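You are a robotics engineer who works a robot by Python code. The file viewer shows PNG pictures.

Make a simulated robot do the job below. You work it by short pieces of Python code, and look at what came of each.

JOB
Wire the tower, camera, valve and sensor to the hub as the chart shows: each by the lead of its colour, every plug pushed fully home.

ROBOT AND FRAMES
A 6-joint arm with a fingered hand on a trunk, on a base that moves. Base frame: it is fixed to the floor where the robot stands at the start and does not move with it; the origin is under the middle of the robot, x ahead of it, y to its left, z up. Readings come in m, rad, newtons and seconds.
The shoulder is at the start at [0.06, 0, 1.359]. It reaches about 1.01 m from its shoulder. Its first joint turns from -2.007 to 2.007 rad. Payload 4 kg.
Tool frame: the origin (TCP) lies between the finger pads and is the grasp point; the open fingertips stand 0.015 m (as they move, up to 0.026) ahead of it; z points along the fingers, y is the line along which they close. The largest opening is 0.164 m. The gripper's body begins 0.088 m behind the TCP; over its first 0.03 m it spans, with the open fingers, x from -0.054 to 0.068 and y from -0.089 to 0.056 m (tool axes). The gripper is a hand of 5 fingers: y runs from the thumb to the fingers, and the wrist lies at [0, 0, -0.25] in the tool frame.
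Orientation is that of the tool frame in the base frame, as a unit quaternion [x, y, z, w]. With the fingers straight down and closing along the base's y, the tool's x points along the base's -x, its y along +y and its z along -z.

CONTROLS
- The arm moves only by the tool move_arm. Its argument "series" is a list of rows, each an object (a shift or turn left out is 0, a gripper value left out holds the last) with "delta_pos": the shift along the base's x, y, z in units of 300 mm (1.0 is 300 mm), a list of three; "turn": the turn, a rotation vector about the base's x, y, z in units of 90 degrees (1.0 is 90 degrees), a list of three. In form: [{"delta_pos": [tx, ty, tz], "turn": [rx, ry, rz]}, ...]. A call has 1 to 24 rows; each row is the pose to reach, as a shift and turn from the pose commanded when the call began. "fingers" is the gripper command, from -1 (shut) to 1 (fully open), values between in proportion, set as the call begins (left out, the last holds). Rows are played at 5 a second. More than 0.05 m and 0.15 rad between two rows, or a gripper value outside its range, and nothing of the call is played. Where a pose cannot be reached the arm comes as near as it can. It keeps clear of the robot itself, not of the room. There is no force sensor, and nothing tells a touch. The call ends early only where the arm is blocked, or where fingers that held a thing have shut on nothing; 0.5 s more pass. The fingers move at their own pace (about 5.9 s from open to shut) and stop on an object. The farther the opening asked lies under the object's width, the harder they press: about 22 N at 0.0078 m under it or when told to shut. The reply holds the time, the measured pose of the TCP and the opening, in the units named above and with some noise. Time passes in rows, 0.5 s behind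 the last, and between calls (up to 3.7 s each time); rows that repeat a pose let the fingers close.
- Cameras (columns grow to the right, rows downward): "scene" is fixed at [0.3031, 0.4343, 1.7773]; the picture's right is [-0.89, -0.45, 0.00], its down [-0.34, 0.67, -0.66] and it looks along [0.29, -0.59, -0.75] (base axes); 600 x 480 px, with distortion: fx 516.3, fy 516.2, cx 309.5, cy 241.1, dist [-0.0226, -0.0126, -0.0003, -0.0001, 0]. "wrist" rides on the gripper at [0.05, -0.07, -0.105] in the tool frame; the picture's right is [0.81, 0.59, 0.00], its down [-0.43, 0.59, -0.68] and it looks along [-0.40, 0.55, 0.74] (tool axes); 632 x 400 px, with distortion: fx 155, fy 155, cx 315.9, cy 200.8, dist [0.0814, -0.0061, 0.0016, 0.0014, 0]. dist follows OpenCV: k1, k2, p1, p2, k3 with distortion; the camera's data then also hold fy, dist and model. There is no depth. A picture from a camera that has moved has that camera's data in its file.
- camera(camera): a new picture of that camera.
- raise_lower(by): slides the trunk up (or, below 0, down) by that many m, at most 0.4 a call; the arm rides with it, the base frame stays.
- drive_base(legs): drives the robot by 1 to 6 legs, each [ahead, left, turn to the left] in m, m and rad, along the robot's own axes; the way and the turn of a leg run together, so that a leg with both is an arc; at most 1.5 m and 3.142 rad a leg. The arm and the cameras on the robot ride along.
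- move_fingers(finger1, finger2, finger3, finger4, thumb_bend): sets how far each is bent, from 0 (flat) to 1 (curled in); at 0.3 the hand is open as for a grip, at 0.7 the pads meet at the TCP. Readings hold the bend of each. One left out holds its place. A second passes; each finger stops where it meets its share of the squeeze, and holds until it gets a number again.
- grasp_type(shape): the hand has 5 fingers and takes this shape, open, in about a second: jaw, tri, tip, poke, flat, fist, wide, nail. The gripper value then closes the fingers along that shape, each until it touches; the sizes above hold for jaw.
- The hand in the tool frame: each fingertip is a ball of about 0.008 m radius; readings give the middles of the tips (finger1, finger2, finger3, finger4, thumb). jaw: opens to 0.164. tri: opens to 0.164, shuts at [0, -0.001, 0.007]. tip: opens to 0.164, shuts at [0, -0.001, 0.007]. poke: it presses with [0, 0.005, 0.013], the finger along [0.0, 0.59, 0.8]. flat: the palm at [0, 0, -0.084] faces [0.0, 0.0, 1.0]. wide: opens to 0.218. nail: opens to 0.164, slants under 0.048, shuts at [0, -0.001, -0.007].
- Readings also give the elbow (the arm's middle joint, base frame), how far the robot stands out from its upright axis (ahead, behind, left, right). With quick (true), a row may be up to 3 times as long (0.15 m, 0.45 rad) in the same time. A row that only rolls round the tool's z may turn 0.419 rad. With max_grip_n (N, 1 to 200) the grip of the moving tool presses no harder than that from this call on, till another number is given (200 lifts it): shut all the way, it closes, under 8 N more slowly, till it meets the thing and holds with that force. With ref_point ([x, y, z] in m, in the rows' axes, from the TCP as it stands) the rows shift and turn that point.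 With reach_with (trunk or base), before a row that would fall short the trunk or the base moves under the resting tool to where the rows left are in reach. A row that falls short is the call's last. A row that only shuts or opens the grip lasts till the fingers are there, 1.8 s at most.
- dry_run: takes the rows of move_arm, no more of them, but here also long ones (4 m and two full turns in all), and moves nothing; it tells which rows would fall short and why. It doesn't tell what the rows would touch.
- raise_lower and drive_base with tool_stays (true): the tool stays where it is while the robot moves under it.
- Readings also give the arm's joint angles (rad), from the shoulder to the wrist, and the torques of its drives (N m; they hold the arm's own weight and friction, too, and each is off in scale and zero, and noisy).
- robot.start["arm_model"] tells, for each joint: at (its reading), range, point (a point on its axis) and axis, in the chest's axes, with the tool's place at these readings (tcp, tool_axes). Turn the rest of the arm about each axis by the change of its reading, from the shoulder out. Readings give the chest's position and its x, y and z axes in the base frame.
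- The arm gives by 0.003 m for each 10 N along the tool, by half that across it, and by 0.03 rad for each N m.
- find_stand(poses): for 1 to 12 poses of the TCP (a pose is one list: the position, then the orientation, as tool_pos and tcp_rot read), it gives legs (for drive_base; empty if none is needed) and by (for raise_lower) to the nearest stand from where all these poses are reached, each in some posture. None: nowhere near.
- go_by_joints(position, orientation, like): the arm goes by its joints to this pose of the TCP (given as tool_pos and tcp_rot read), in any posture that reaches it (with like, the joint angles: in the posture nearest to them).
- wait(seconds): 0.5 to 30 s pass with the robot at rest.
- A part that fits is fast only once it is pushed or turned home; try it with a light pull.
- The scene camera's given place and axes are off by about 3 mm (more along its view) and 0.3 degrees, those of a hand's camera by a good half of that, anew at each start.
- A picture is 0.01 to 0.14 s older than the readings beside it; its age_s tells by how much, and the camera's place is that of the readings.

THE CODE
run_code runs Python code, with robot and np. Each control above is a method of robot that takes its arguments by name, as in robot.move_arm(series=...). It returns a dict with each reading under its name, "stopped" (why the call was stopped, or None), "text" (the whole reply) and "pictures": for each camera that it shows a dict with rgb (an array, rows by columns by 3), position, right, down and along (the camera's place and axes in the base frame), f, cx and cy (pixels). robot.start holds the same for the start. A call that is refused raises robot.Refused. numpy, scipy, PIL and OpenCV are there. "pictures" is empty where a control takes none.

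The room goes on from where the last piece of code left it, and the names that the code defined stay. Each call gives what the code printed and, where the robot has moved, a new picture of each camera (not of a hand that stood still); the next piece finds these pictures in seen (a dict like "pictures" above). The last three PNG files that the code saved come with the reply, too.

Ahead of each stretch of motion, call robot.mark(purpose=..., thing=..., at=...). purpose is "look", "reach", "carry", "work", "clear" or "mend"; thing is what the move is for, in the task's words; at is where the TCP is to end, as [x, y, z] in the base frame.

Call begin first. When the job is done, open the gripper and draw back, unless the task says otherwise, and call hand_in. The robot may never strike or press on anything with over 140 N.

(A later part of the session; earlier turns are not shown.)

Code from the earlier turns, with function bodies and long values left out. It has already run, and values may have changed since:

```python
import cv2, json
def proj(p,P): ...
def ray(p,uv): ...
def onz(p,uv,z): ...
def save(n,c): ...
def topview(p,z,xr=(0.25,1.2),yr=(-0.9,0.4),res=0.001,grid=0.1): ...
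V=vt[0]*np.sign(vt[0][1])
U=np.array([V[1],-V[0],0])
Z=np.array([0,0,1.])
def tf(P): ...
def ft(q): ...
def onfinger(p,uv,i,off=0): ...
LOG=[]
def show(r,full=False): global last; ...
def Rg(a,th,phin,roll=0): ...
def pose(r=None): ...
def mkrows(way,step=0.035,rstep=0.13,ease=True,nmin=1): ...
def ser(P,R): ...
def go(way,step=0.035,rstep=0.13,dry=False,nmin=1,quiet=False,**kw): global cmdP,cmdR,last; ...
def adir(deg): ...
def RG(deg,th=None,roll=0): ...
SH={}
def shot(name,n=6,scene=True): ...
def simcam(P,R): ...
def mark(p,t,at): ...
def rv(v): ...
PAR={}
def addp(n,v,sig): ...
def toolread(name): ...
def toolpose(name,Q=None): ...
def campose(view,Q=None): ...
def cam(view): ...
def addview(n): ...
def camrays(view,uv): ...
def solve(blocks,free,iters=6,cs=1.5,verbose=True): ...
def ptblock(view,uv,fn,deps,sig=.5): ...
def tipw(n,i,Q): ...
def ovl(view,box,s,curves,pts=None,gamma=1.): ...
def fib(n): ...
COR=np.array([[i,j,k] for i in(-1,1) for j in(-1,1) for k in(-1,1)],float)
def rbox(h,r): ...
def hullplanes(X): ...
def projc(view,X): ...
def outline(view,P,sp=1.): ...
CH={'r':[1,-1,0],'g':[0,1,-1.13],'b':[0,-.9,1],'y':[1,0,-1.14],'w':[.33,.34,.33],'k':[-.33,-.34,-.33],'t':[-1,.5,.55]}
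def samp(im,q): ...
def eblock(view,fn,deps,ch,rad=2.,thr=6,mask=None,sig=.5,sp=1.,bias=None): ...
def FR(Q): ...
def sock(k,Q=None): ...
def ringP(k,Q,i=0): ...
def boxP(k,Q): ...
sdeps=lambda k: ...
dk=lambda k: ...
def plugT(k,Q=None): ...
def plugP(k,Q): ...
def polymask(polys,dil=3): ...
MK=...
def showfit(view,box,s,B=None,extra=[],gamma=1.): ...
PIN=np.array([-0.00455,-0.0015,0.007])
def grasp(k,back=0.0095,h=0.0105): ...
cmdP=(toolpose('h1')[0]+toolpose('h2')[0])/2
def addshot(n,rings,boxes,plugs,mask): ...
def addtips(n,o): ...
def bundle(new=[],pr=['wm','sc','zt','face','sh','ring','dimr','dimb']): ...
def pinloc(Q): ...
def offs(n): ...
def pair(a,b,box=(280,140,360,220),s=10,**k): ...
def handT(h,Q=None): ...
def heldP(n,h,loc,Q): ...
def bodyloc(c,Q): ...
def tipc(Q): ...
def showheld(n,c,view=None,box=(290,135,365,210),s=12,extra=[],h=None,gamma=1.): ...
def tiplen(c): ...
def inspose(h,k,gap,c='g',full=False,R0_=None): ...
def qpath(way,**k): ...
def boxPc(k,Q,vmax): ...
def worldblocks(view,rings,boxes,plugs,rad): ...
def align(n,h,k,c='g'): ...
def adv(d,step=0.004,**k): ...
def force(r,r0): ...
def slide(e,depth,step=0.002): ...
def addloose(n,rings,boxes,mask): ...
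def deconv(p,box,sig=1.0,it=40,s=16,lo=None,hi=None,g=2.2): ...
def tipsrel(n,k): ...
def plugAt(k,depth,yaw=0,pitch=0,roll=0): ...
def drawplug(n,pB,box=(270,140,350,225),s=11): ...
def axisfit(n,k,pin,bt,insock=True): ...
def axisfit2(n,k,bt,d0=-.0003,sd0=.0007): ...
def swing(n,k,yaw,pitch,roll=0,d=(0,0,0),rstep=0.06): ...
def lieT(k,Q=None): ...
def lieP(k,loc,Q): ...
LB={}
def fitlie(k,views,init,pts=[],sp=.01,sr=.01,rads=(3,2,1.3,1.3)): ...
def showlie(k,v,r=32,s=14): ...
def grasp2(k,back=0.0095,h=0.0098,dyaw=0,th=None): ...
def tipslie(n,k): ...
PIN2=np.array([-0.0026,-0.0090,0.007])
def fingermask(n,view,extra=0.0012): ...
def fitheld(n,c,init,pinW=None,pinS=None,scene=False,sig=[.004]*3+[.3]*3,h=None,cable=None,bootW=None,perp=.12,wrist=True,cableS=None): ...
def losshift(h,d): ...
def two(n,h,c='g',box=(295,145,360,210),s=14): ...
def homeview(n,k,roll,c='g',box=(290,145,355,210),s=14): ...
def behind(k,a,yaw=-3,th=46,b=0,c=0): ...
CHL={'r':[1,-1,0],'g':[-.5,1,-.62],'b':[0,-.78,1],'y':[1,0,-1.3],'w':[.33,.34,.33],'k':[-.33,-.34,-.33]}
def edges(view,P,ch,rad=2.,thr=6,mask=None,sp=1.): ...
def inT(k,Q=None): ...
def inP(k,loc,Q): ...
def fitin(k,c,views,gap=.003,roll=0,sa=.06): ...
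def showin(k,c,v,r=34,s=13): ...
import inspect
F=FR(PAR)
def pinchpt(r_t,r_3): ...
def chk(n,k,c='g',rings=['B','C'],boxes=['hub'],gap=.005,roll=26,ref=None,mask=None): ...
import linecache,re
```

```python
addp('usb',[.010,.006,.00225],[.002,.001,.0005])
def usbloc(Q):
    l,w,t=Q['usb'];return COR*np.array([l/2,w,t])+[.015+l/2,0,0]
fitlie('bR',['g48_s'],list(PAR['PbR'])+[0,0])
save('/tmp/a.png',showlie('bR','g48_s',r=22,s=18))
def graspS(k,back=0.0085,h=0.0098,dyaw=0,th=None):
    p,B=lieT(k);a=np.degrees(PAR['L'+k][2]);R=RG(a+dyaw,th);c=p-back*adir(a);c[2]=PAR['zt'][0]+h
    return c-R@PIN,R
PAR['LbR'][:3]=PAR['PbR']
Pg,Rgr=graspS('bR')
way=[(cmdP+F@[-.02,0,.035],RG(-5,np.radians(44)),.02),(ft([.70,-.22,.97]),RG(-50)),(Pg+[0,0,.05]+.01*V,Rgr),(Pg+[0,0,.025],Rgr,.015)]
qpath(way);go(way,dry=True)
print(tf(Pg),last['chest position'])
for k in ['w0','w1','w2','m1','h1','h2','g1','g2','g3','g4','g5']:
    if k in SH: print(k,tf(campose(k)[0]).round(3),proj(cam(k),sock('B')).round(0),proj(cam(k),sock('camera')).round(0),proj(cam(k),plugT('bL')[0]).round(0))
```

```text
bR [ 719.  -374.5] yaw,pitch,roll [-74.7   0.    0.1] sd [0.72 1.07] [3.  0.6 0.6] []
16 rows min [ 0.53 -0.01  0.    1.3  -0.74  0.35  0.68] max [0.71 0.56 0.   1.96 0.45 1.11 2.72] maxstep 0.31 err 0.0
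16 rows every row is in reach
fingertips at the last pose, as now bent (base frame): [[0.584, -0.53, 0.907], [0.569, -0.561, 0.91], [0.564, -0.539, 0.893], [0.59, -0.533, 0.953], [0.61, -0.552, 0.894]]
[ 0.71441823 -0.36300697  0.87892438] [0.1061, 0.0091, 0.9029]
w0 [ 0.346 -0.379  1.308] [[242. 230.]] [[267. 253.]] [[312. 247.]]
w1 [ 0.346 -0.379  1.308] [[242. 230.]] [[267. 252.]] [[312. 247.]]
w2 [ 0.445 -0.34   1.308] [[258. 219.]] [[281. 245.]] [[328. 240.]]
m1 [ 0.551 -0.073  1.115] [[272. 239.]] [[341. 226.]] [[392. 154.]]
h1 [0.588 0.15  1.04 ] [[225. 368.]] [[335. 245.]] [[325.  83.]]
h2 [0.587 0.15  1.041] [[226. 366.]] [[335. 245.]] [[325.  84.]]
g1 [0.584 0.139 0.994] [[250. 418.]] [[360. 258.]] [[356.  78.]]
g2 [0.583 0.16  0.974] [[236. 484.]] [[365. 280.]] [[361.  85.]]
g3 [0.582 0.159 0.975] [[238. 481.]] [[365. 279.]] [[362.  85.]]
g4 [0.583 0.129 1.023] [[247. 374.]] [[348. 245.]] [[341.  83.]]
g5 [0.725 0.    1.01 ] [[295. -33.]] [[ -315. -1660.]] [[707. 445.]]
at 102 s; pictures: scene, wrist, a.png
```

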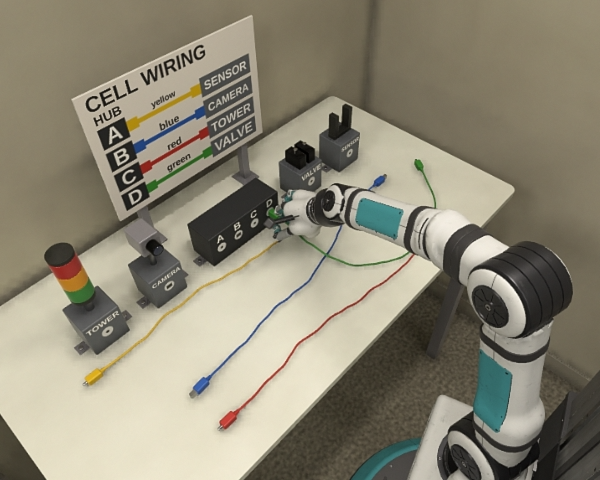

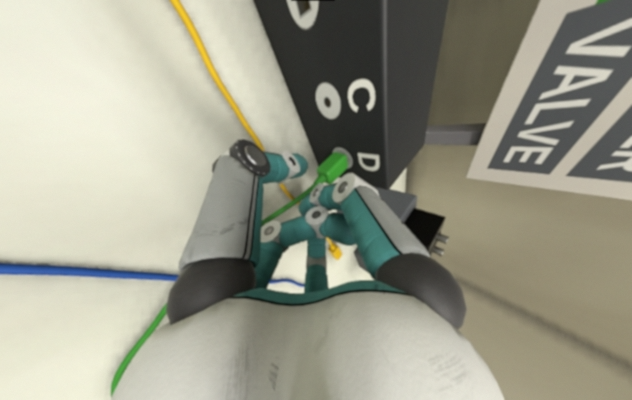

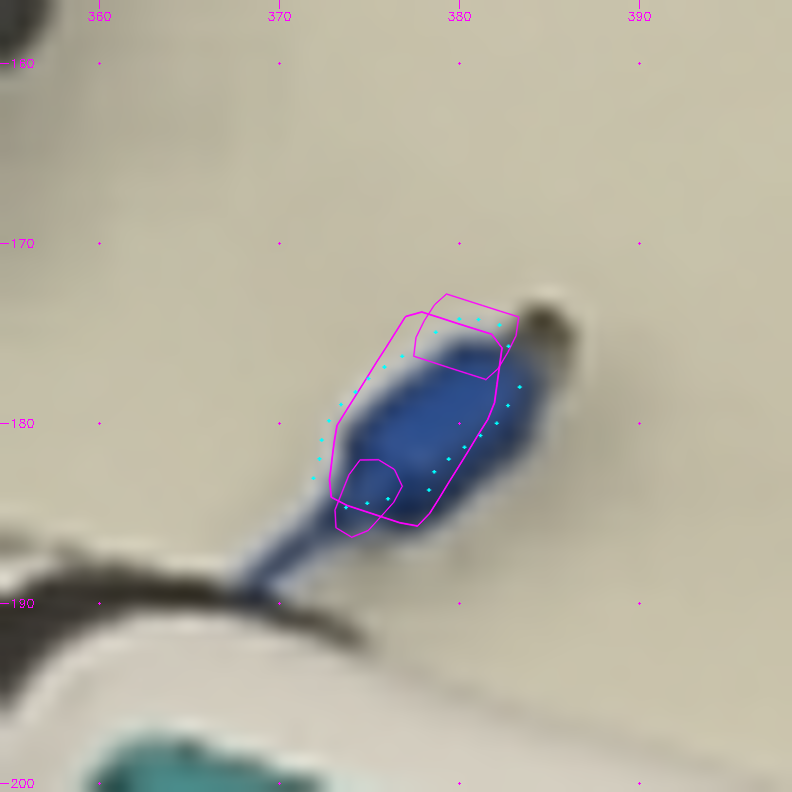

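```python
print(CHL,CH,[k for k in SH if k.startswith('s')])
PAR['LbR'][:]=list(PAR['PbR'])+[0,0];addp('LbL',list(PAR['PbL'])+[0,0],[.02,.02,.4,.01,.01]);LB['bL']=[];LB['bR']=[]
save('/tmp/a.png',np.hstack([showlie('bR','g48_s',r=14,s=20),showlie('bR','g5_s',r=14,s=20),showlie('bL','g48_s',r=20,s=14)]))
def lv(k,v,r=26,s=14):
    x,y=proj(cam(v),lieT(k)[0])[0].astype(int);box=(x-r,y-r,x+r,y+r)
    return np.hstack([deconv(SH[v],box,s=s,it=12),showlie(k,v,r,s)])
save('/tmp/b.png',np.vstack([lv('bL','g2'),lv('bL','h1')]))
for k in SH:
    if k.startswith('g') and not k.endswith('_s') and 'T'+k in PAR: print(k,proj(cam(k),sock('B')).round(0),end=' ')
```

```text
{'r': [1, -1, 0], 'g': [-0.5, 1, -0.62], 'b': [0, -0.78, 1], 'y': [1, 0, -1.3], 'w': [0.33, 0.34, 0.33], 'k': [-0.33, -0.34, -0.33]} {'r': [1, -1, 0], 'g': [0, 1, -1.13], 'b': [0, -0.9, 1], 'y': [1, 0, -1.14], 'w': [0.33, 0.34, 0.33], 'k': [-0.33, -0.34, -0.33], 't': [-1, 0.5, 0.55]} []
g1 [[250. 418.]] g2 [[236. 484.]] g3 [[238. 481.]] g4 [[247. 374.]] g5 [[295. -33.]] g6 [[279. -18.]] g7 [[262. -16.]] g8 [[255.  -8.]] g9 [[256.  -8.]] g10 [[257.  -8.]] g11 [[223.  20.]] g12 [[221.  40.]] g13 [[225.  36.]] g14 [[228.  23.]] g16 [[345. -65.]] g17 [[ 396. -105.]] g19 [[388. -93.]] g20 [[380. -94.]] g21 [[ 275. -171.]] g22 [[ 265. -270.]] g26 [[299. -65.]] g27 [[457. -75.]] g28 [[398. -45.]] g29 [[295.  25.]] g30 [[276.  24.]] g31 [[266.  36.]] g32 [[257.  41.]] g33 [[258.  42.]] g34 [[306.  -4.]] g35 [[285.   1.]] g36 [[299.  -2.]] g37 [[291.  -6.]] g38 [[268.  -6.]] g39 [[295.   7.]] g41 [[303.  10.]] g42 [[294.  13.]] g43 [[296.   3.]] g44 [[307.  -3.]] g45 [[295.   1.]] g46 [[288.  -1.]] g47 [[296.  -7.]] g48 [[300.  -9.]]
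at 102 s; pictures: a.png, b.png
```

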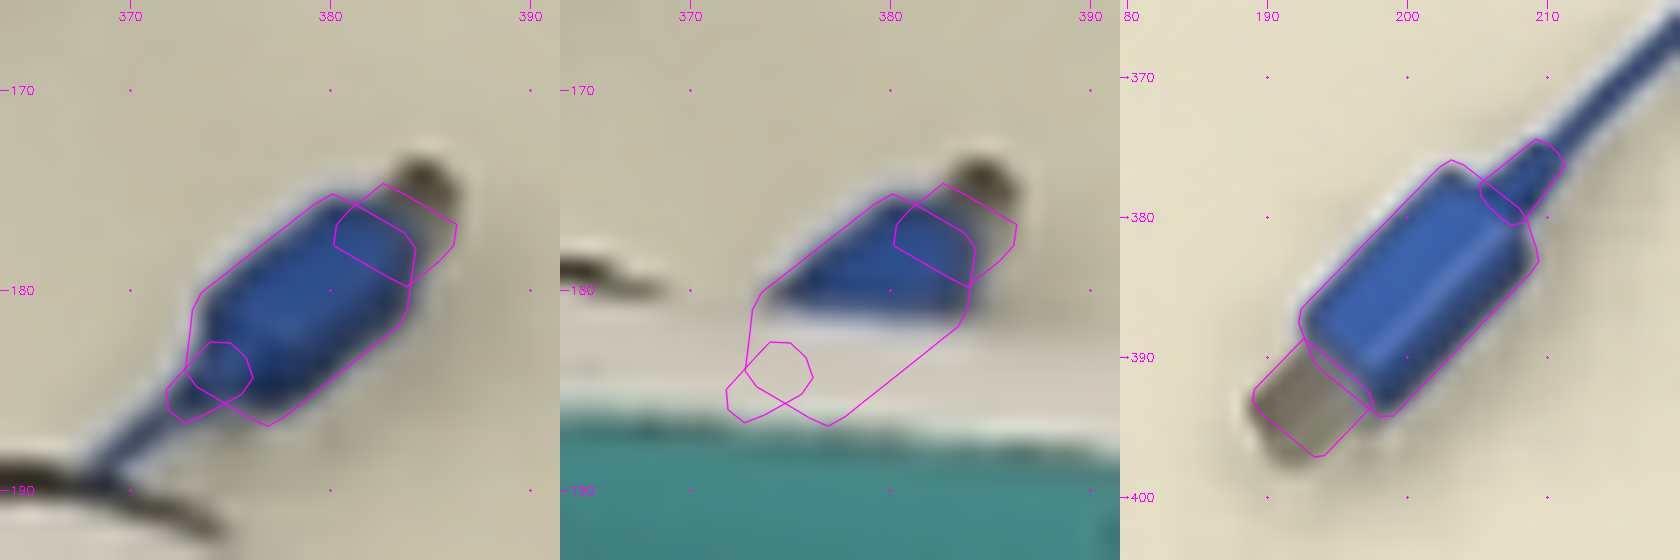

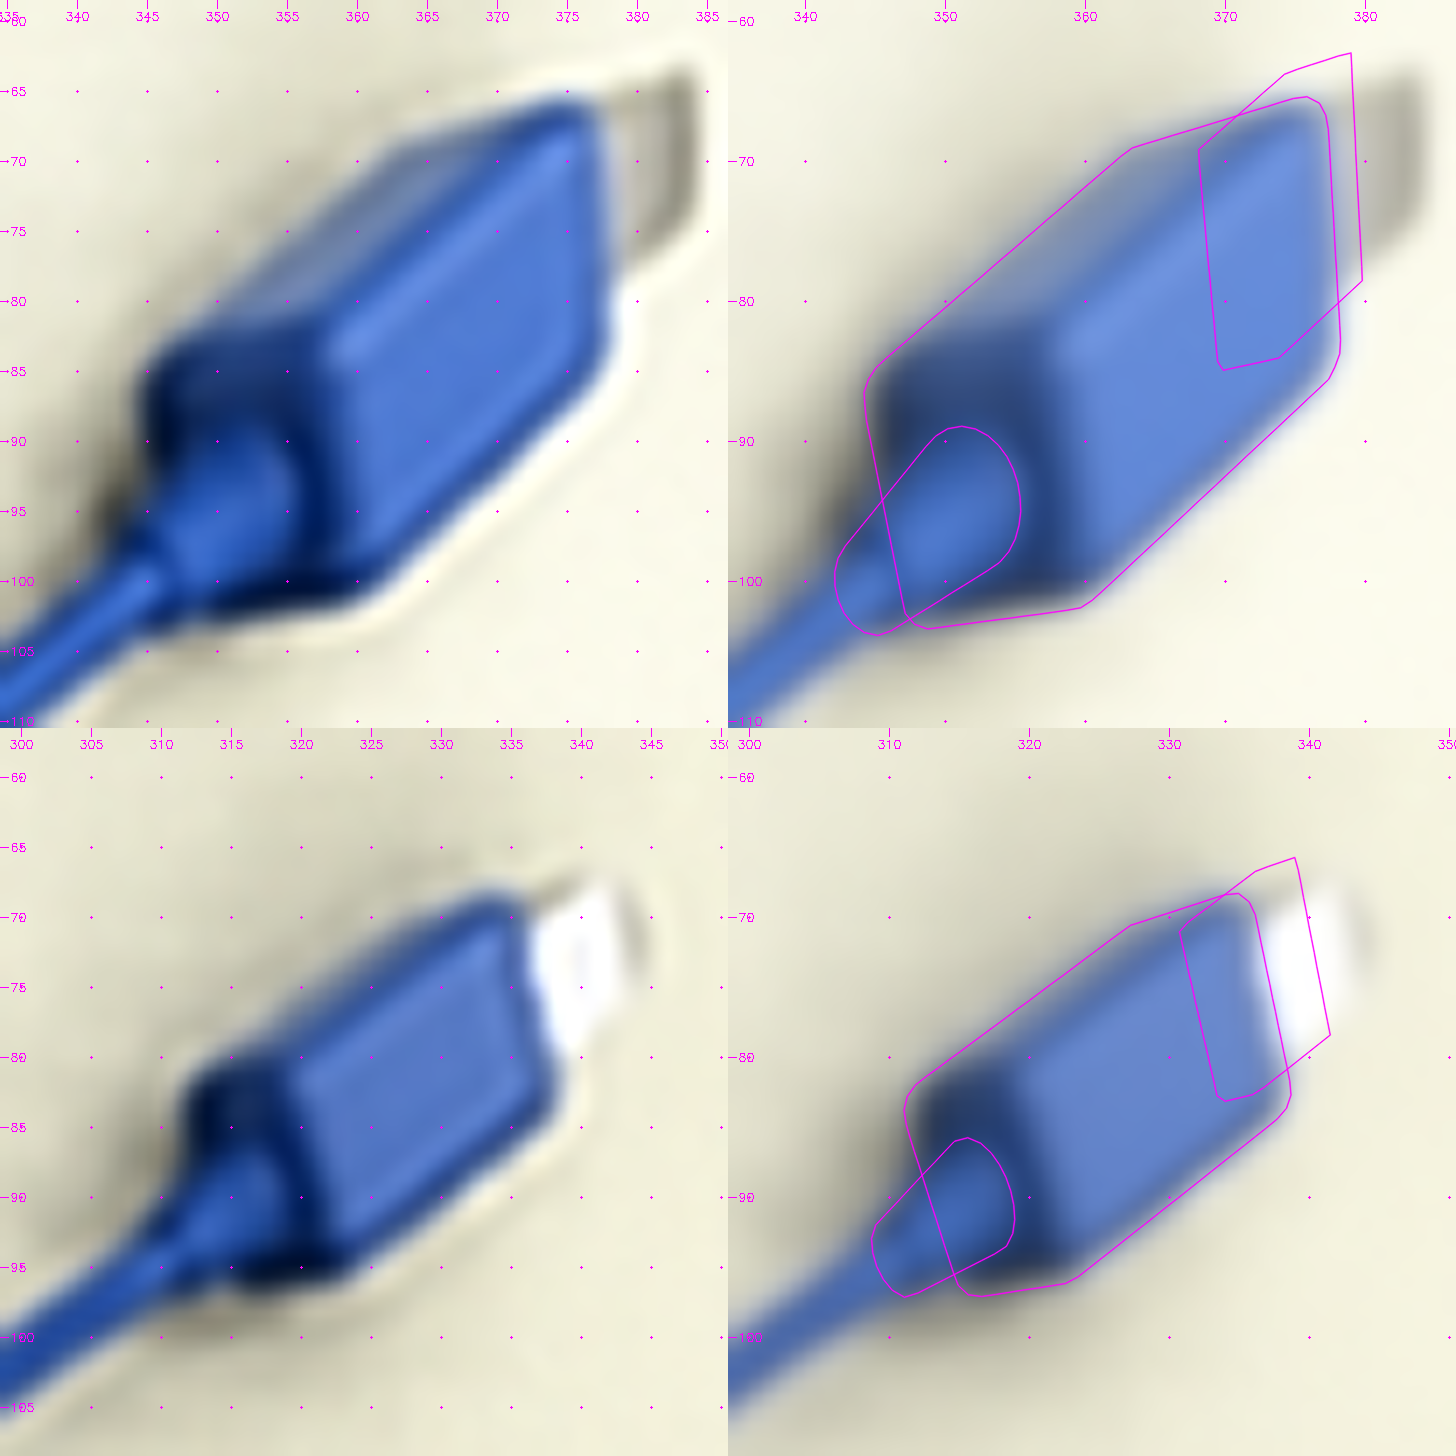

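```python
def rect(v,k,r=.015,res=.00005,dx=0):
    F=FR(PAR);a=np.arange(r,-r,-res);B,C=np.meshgrid(a,a);P=sock(k)+F[:,0]*dx+B.reshape(-1,1)*F[:,1]+C.reshape(-1,1)*F[:,2]
    uv=proj(cam(v),P).reshape(*B.shape,2).astype(np.float32)
    im=cv2.remap(SH[v]['rgbf'],uv[...,0],uv[...,1],cv2.INTER_CUBIC);im=np.clip((im-im.min())/(im.max()-im.min()),0,1)**.6*255
    im=im.astype(np.uint8).copy()
    for b in np.arange(-.014,.0141,.002):
        for c in np.arange(-.014,.0141,.002): cv2.circle(im,(int((r-b)/res),int((r-c)/res)),2 if abs(b)+abs(c)<1e-6 else 1,(255,0,255),-1)
    return im
save('/tmp/a.png',np.vstack([np.hstack([rect(v,'B') for v in['g12','g32','g29']]),np.hstack([rect('g2','camera'),rect('g32','C'),rect('m1','B')])]))
print([((campose(v)[0]-sock('B'))@F).round(3) for v in ['g12','g32','g29']])
```

```text
[array([-0.032, -0.005,  0.113]), array([-0.066, -0.001,  0.107]), array([-0.093,  0.003,  0.105])]
at 102 s; pictures: a.png
```

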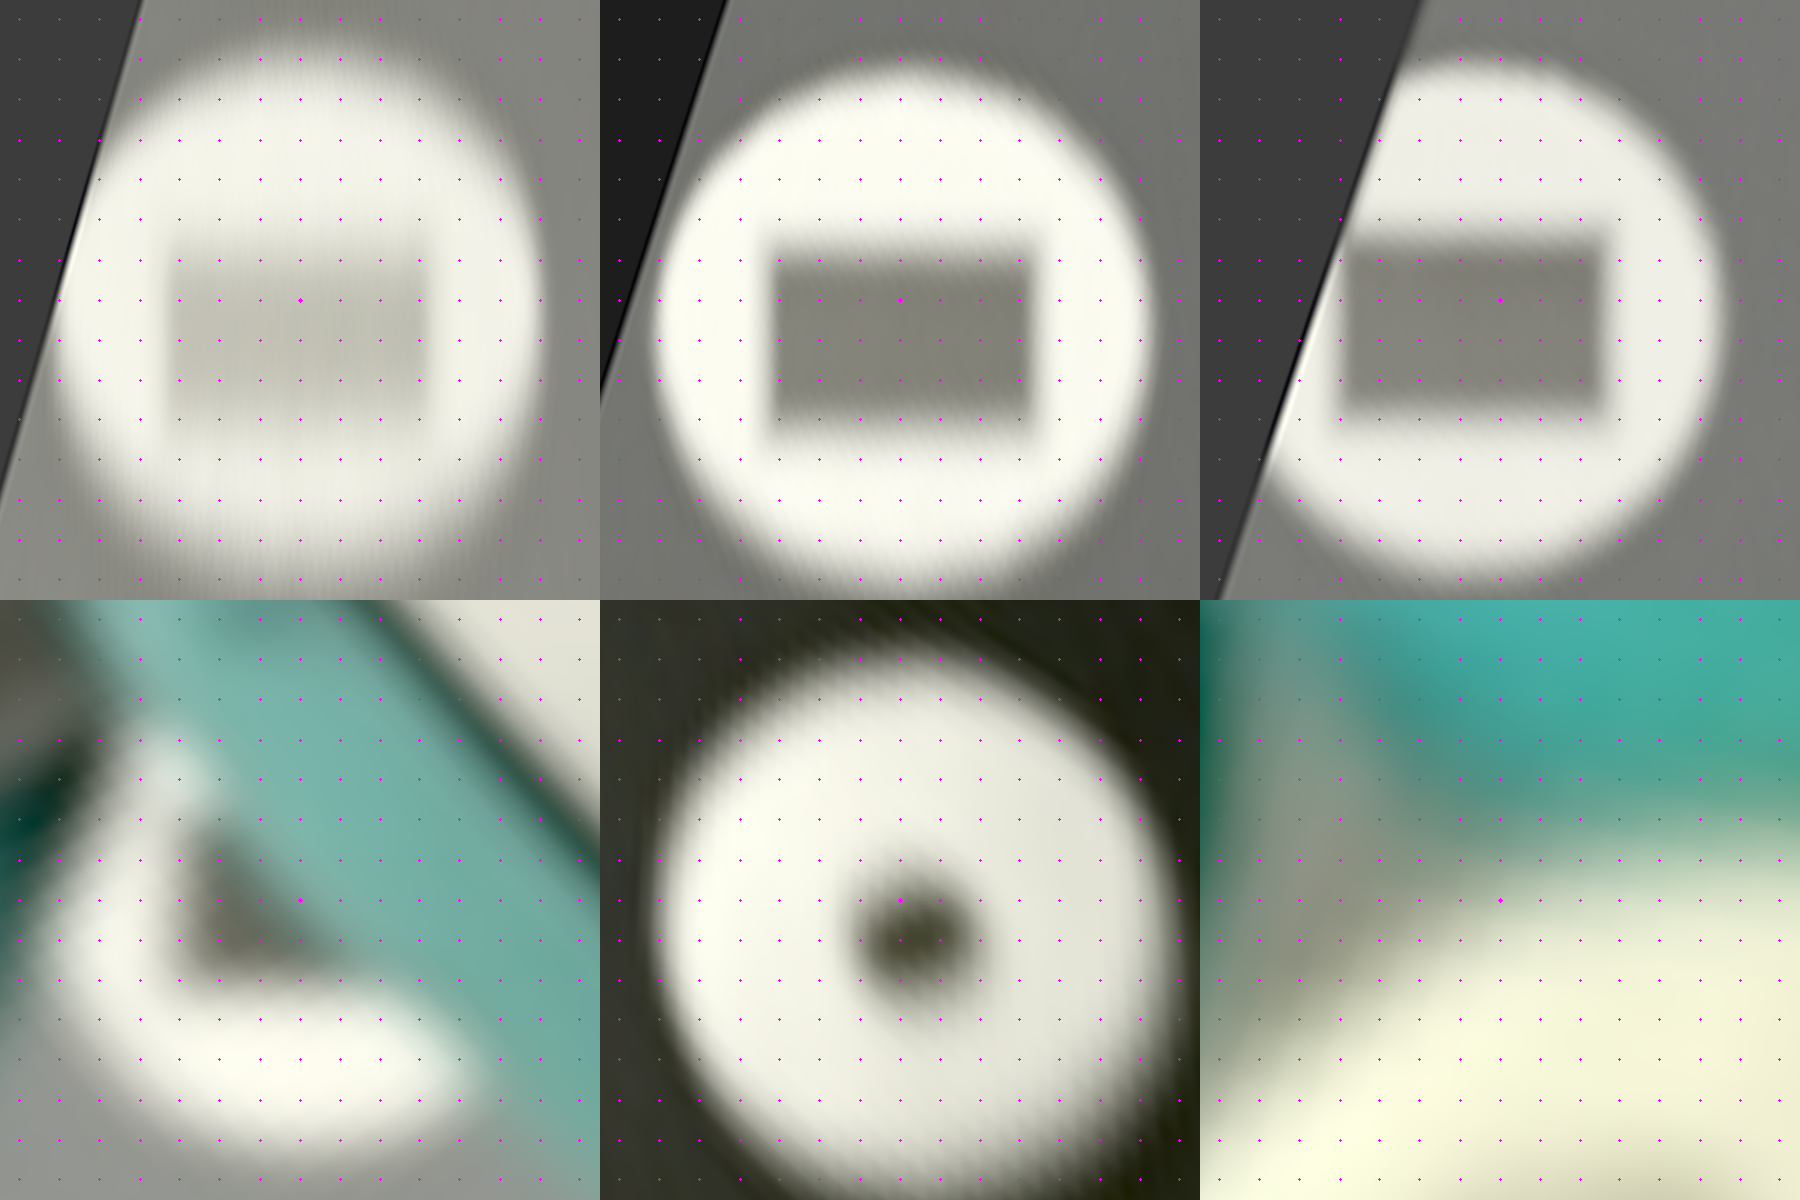

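```python
def usbloc(Q):
    l,w,t=Q['usb'];s=np.array([[1,1],[1,-1],[-1,1],[-1,-1]])
    return np.vstack([np.c_[np.full(4,x),s*[w-c,t-c]] for x,c in((.015,0),(.015+l-.002,0),(.015+l,.0012))])
for v,pp in(('g2',[(383.7,63.7),(384.2,74.8)]),('h1',[(342.8,67.5),(344.3,76)])):
    p,B=lieT('bL');o=(campose(v)[0]-p)@B
    for uv in pp:
        d=ray(cam(v),np.array(uv))@B
        print(v,[((o+d*(z-o[2])/d[2])*1e3).round(1).tolist() for z in(.002,.003,.004)])
PAR['usb'][:]=[.014,.0058,.004]
save('/tmp/a.png',np.hstack([showlie('bR','g48_s',r=14,s=20),showlie('bL','g48_s',r=20,s=14),showlie('bL','g2',r=28,s=10)]))
```

```text
g2 [[32.7, 2.0, 2.0], [31.0, 2.5, 3.0], [29.3, 2.9, 4.0]]
g2 [[32.9, -6.4, 2.0], [31.2, -5.9, 3.0], [29.5, -5.4, 4.0]]
h1 [[30.7, 2.2, 2.0], [29.6, 2.5, 3.0], [28.6, 2.7, 4.0]]
h1 [[30.7, -5.9, 2.0], [29.6, -5.6, 3.0], [28.5, -5.3, 4.0]]
at 102 s; pictures: a.png
```

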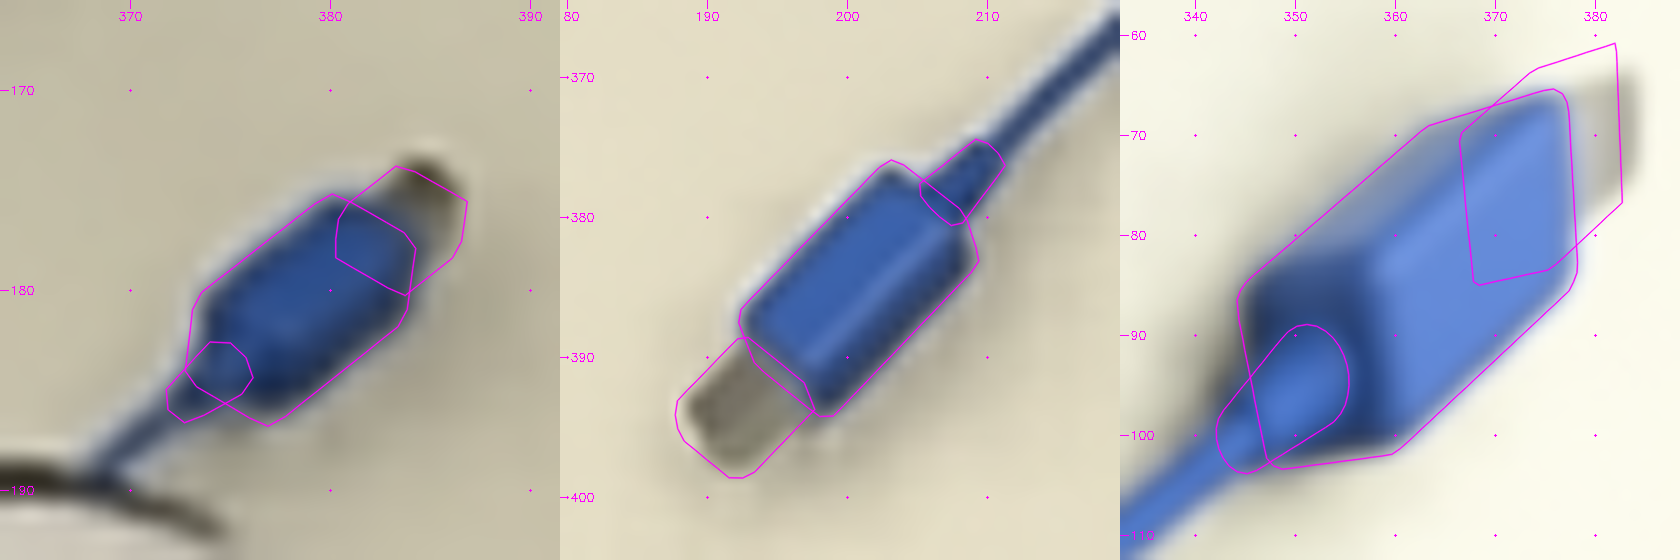

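```python
rows=[]
for u in([.012,.004,.006],[.012,.006,.004]):
    PAR['usb'][:]=u
    rows.append(np.hstack([showlie('bR','g48_s',r=14,s=15),showlie('bL','g48_s',r=21,s=10),showlie('bL','g2',r=30,s=7),showlie('bL','h1',r=21,s=10)]))
save('/tmp/a.png',np.vstack(rows))
save('/tmp/b.png',np.hstack([deconv(SH['g48_s'],(184,380,208,404),s=30,it=2),deconv(SH['g48_s'],(368,168,392,392-200),s=30,it=2)]))
save('/tmp/c.png',np.hstack([rect('g48_s',k) for k in('camera','B','A')]))
```

```text
at 102 s; pictures: a.png, b.png, c.png
```

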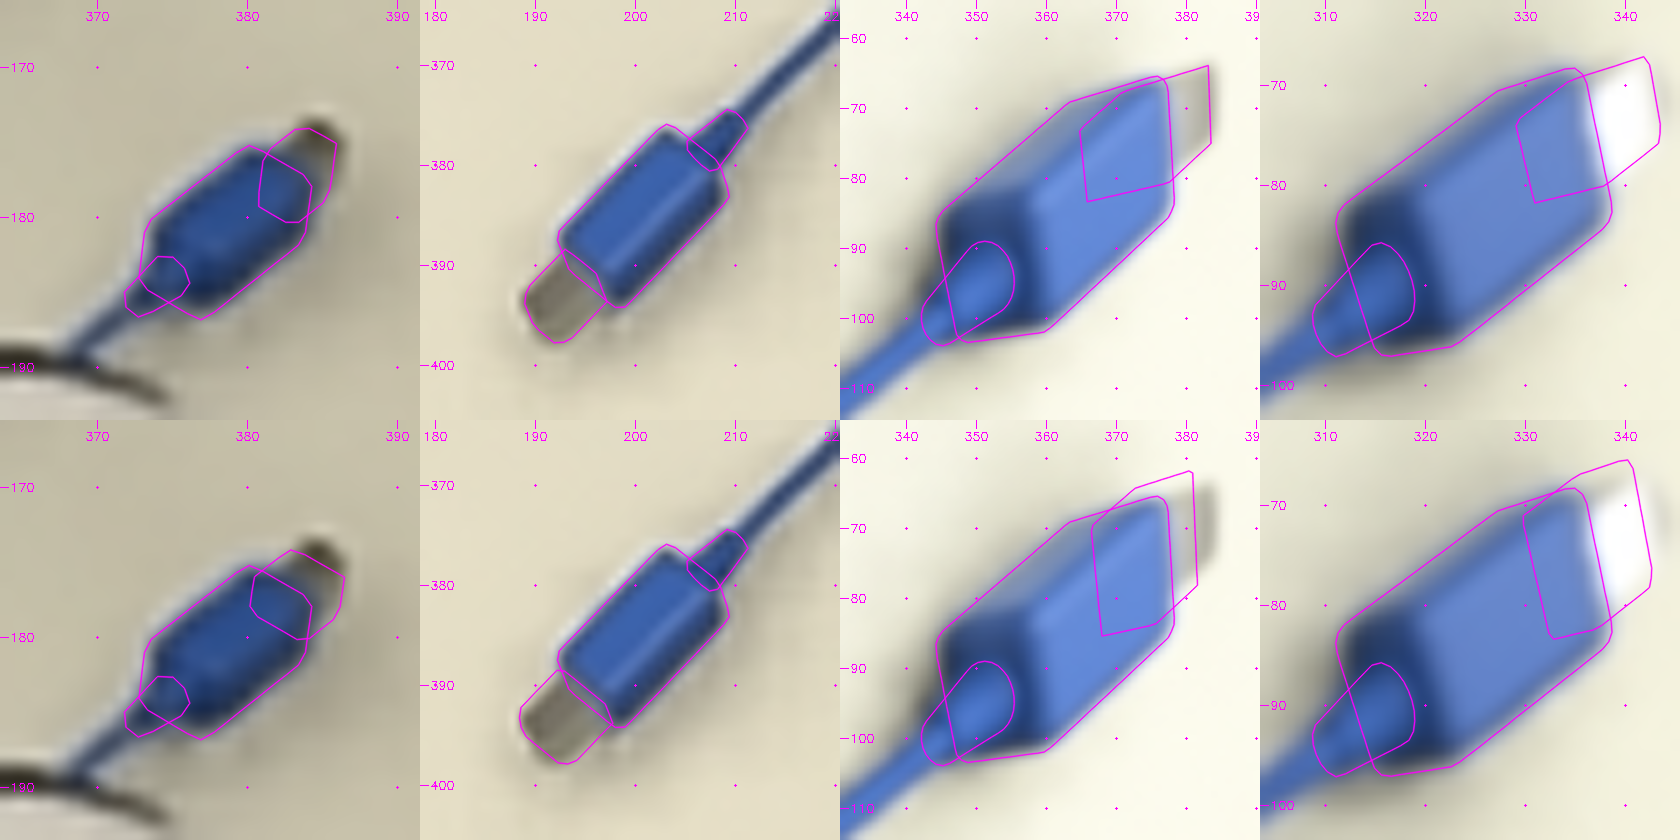

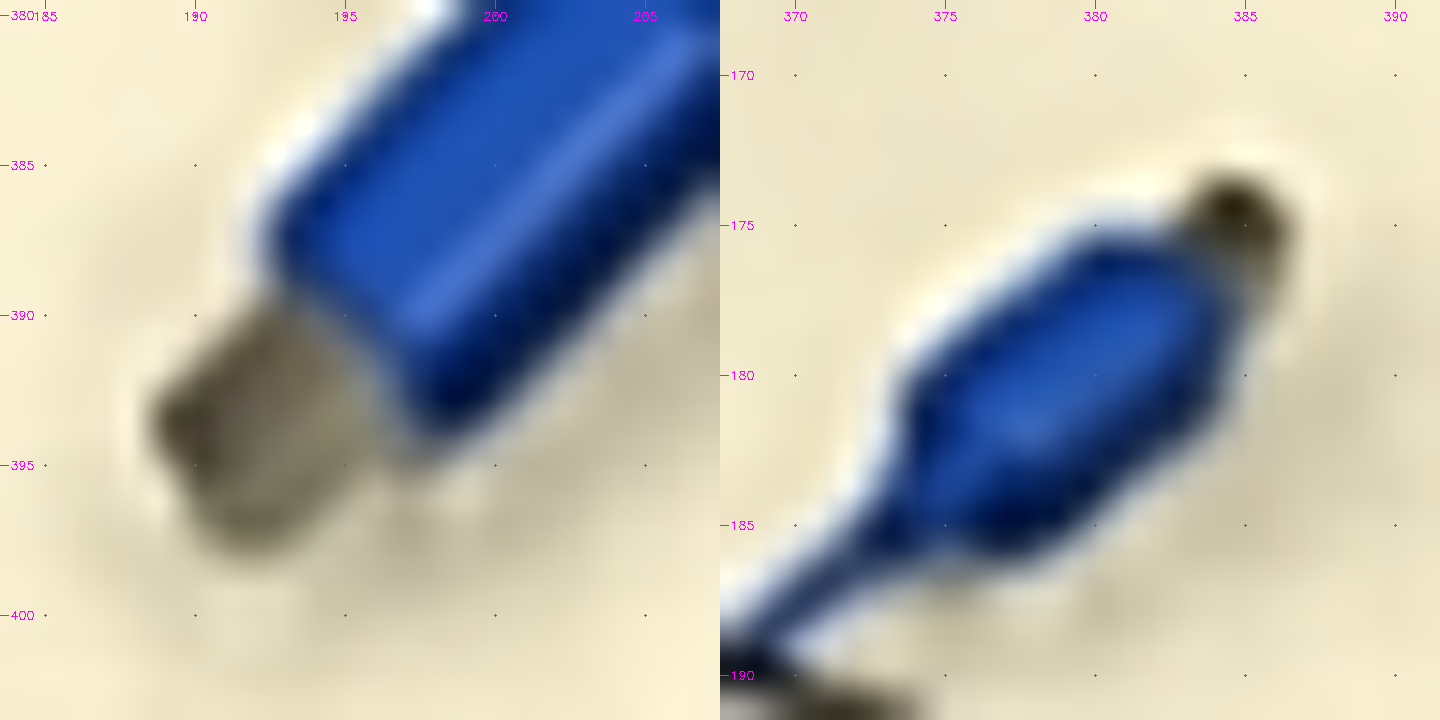

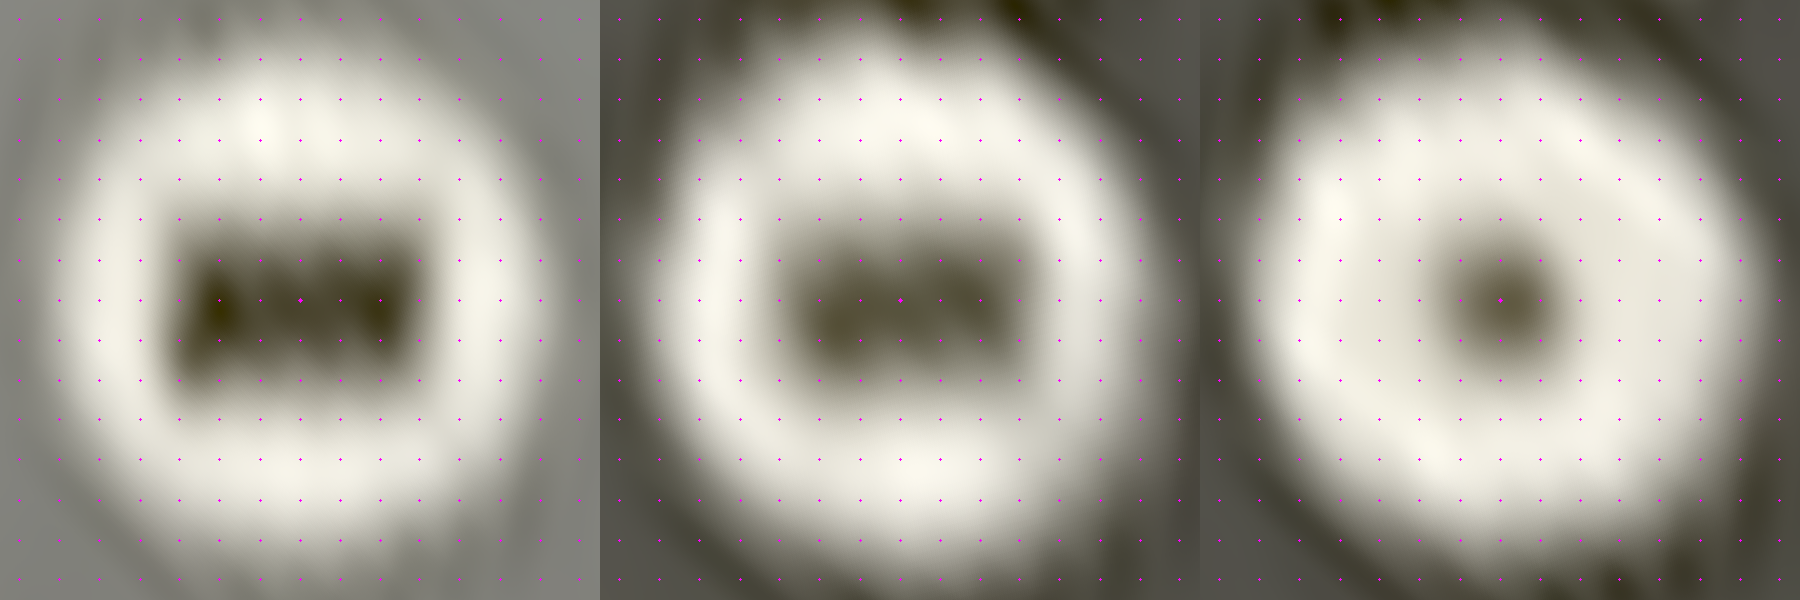

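```python
def usbloc(Q):
    l,w,t=Q['usb'];return COR*np.array([l/2,w,t])+[.015+l/2,0,0]
PAR['usb'][:]=[.0115,.006,.004]
PAR['LbR'][4]=-np.pi/2
def tipat(k,i,x,y,h,R):
    p,B=lieT(k);a=adir(np.degrees(PAR['L'+k][2]));l=np.cross(Z,a);c=p+x*a+y*l;c[2]=PAR['zt'][0]+h
    return c-R@np.array(last['fingertips'][i])
Rr=RG(np.degrees(PAR['LbR'][2]));Ph=tipat('bR',2,-.005,-.0045,.034,Rr)
way=[(cmdP+F@[-.02,0,.035],RG(-5,np.radians(44)),.02),(ft([.70,-.22,.965]),RG(-50)),(Ph+[0,0,.022]+.008*V-.004*U,Rr),(Ph,Rr,.015)]
qpath(way)
mark('reach','right blue plug',Ph)
go(way)
shot('b1');addshot('b1',['sensor'],['sensor'],[],MK['g2'])
fitlie('bR',['b1'],list(PAR['PbR'])+[0,-np.pi/2]);tipslie('b1','bR');print(PAR['Tb1']*1e3,offs('b1')*1e3)
save('/tmp/a.png',lv('bR','b1'))
```

```text
16 rows min [ 0.53 -0.01  0.    1.21 -0.72  0.35  0.68] max [0.71 0.63 0.   1.96 0.45 1.14 2.69] maxstep 0.31 err 0.0
t 106.2 stop None pos [0.6025, -0.5595, 0.9041] rot [0.67, -0.659, 0.157, 0.305] w 0.0222 fingers bend [0.82, 0.63, 0.62, 1.0, 0.61]
 tips [[-0.011, 0.0037, -0.0123], [0.0138, 0.0179, 0.0067], [-0.0139, 0.0201, 0.0056], [0.0201, 0.0068, -0.0466], [0.0002, -0.0256, 0.0071]]
 q [0.703, 0.62, 0.0, 1.218, -0.723, 1.107, 2.69] tau [0.4, -23.16, 0.25, -10.31, -0.85, 0.0, 0.08] chest [0.1058, 0.0091, 0.9015]
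 rows 16 err mm uvz [-0.2 -1.5 -0.4] mrad [-1.   3.1  2.5]
bR [ 713.4 -375.2] yaw,pitch,roll [-89.9  -0.  -90. ] sd [0.58 0.28] [3.4 0.6 0.6] []
tips in plug f1,f2,f3,th [[-19.6, -39.2, 13.7], [13.9, -42.7, 7.2], [-6.6, -27.1, -3.1], [-5.3, -25.3, 44.7]]
[-0.09392466  0.14486238 -0.02336916  0.04797849  0.16209968 -0.0227058 ] [-0.6864172 -1.2912928 -0.3989259]
at 106 s; pictures: scene, wrist, a.png
```

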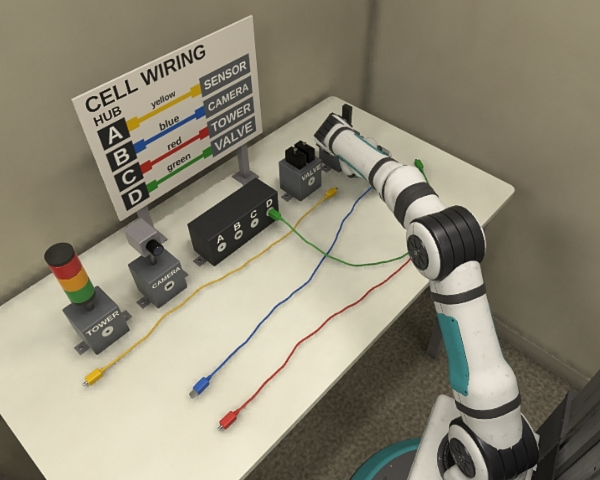

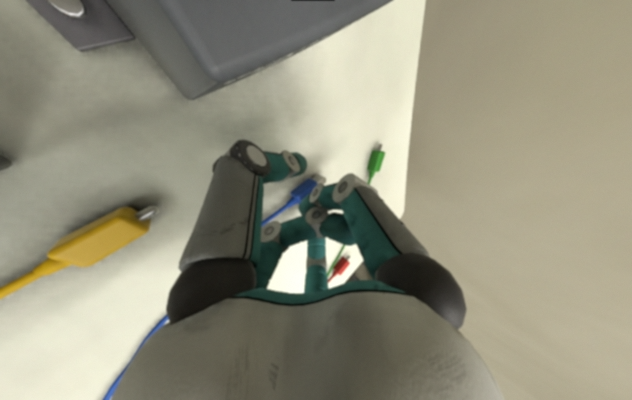

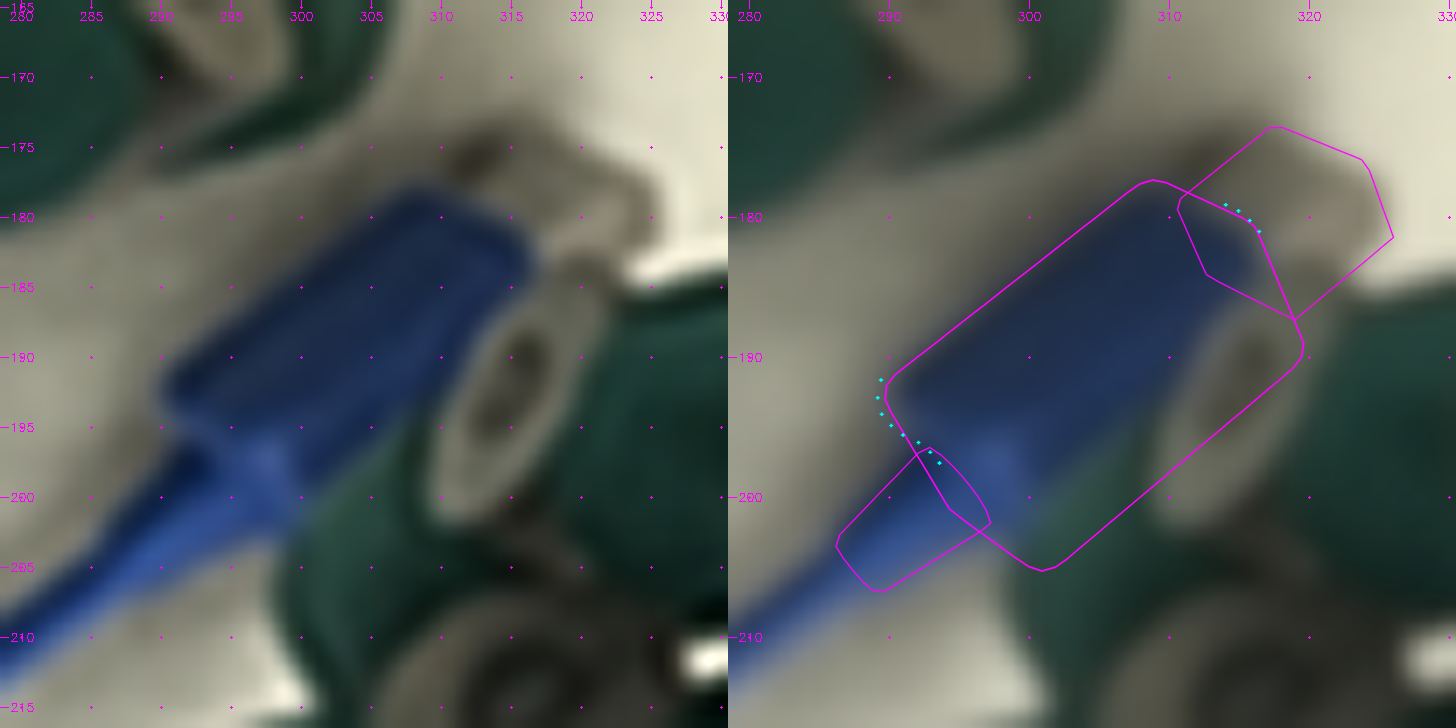

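```python
off=offs('b1')
pts=[(-3.1,25),(-3.1,20.5),(1.8,20.9),(7.2,20.8),(12.2,20.3),(17.8,18.8),(30,16)]
xs=[-.005]*6+[-.009]
way=[(tipat('bR',2,x,-.0076-a/1e3,h/1e3,Rr)-off,Rr,s) for (a,h),x,s in zip(pts,xs,[.007,.003,.004,.004,.004,.004,.006])]
mark('work','roll right blue plug a quarter turn',way[-1][0])
go(way)
shot('b2');addshot('b2',['sensor'],['sensor'],[],MK['g2'])
L0=PAR['LbR'].copy()
PAR['LbR'][:]=[L0[0]-.0152,L0[1],L0[2],0,0];LB['bR']=[];tipslie('b2','bR')
save('/tmp/a.png',lv('bR','b2'))
```

```text
t 109.0 stop None pos [0.5693, -0.5462, 0.8846] rot [0.67, -0.659, 0.157, 0.305] w 0.0222 fingers bend [0.82, 0.63, 0.62, 1.0, 0.61]
 tips [[-0.011, 0.0037, -0.0123], [0.0138, 0.0179, 0.0067], [-0.0144, 0.02, 0.0073], [0.0201, 0.0068, -0.0466], [0.0002, -0.0256, 0.0071]]
 q [0.724, 0.532, 0.0, 1.403, -0.757, 1.023, 2.747] tau [0.89, -22.17, 0.38, -10.34, -0.7, -0.04, 0.01] chest [0.1057, 0.0091, 0.9015]
 rows 11 err mm uvz [-1.2 -0.2 -1.3] mrad [-1.   3.1  2.5]
tips in plug f1,f2,f3,th [[-23.1, -6.6, 19.8], [10.4, -13.1, 23.2], [-9.5, -23.4, 5.9], [-8.8, 24.5, 5.9]]
at 109 s; pictures: scene, wrist, a.png
```

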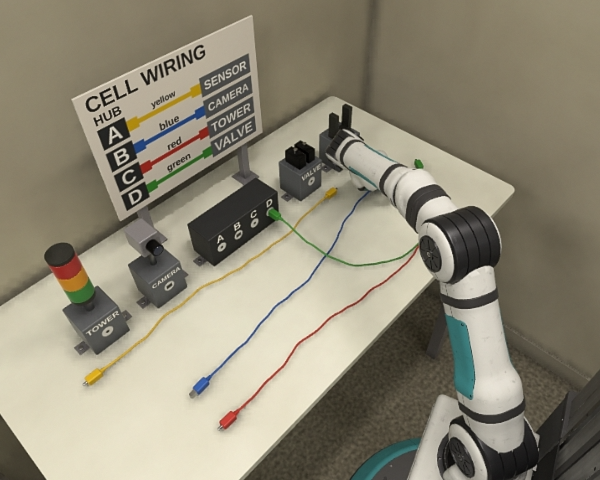

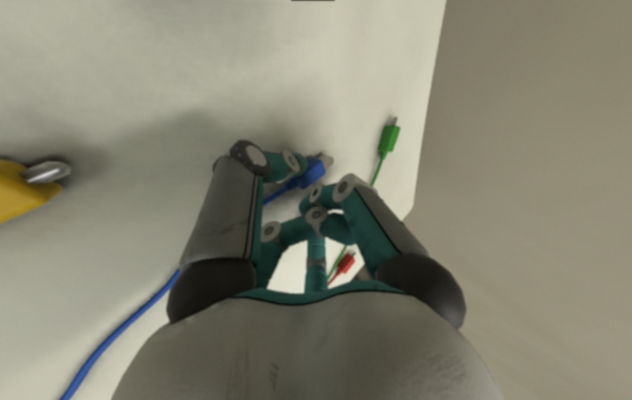

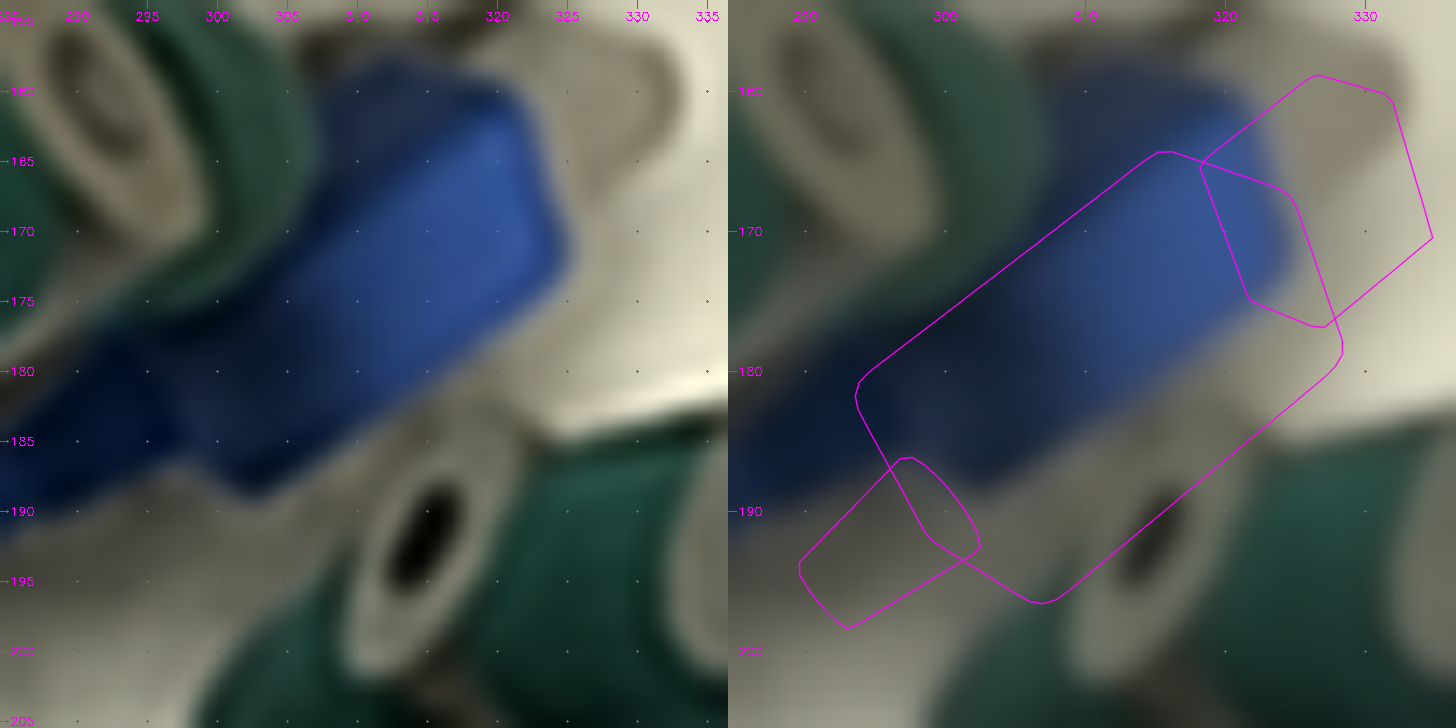

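```python
def handmask(n):
    m=fingermask(n,n);im=SH[n]['rgbf'];return m
MK['b2']=handmask('b2')
fitlie('bR',['b2'],[L0[0]-.005,L0[1],L0[2],0,-np.pi/2]);tipslie('b2','bR')
a=lv('bR','b2');PAR['LbR'][4]=0;b=showlie('bR','b2',26,14);PAR['LbR'][4]=-np.pi/2
save('/tmp/a.png',np.hstack([a,b]))
print(PAR['Tb2']*1e3,(tf(offs('b2'))*1e3).round(1))
L1=PAR['LbR'].copy()
MK['b1']=handmask('b1');fitlie('bR',['b1'],list(L0));tipslie('b1','bR');save('/tmp/b.png',lv('bR','b1'));PAR['LbR'][:]=L1
```

```text
bR [ 707.2 -374.3] yaw,pitch,roll [-92.8   0.1 -89.9] sd [0.22 0.19] [1.5 0.6 0.6] []
tips in plug f1,f2,f3,th [[-21.4, -19.7, -16.6], [12.4, -23.2, -21.4], [-6.9, -6.0, -32.8], [-8.7, -5.8, 15.1]]
[0. 0. 0. 0. 0. 0.] [-1.2 -0.2 -1.3]
bR [ 713.2 -375. ] yaw,pitch,roll [-91.5  -0.1 -90. ] sd [0.48 0.25] [2.5 0.6 0.6] []
tips in plug f1,f2,f3,th [[-19.8, -39.2, 13.3], [13.9, -42.7, 7.8], [-6.4, -27.1, -3.1], [-6.4, -25.3, 44.7]]
at 109 s; pictures: b.png
```

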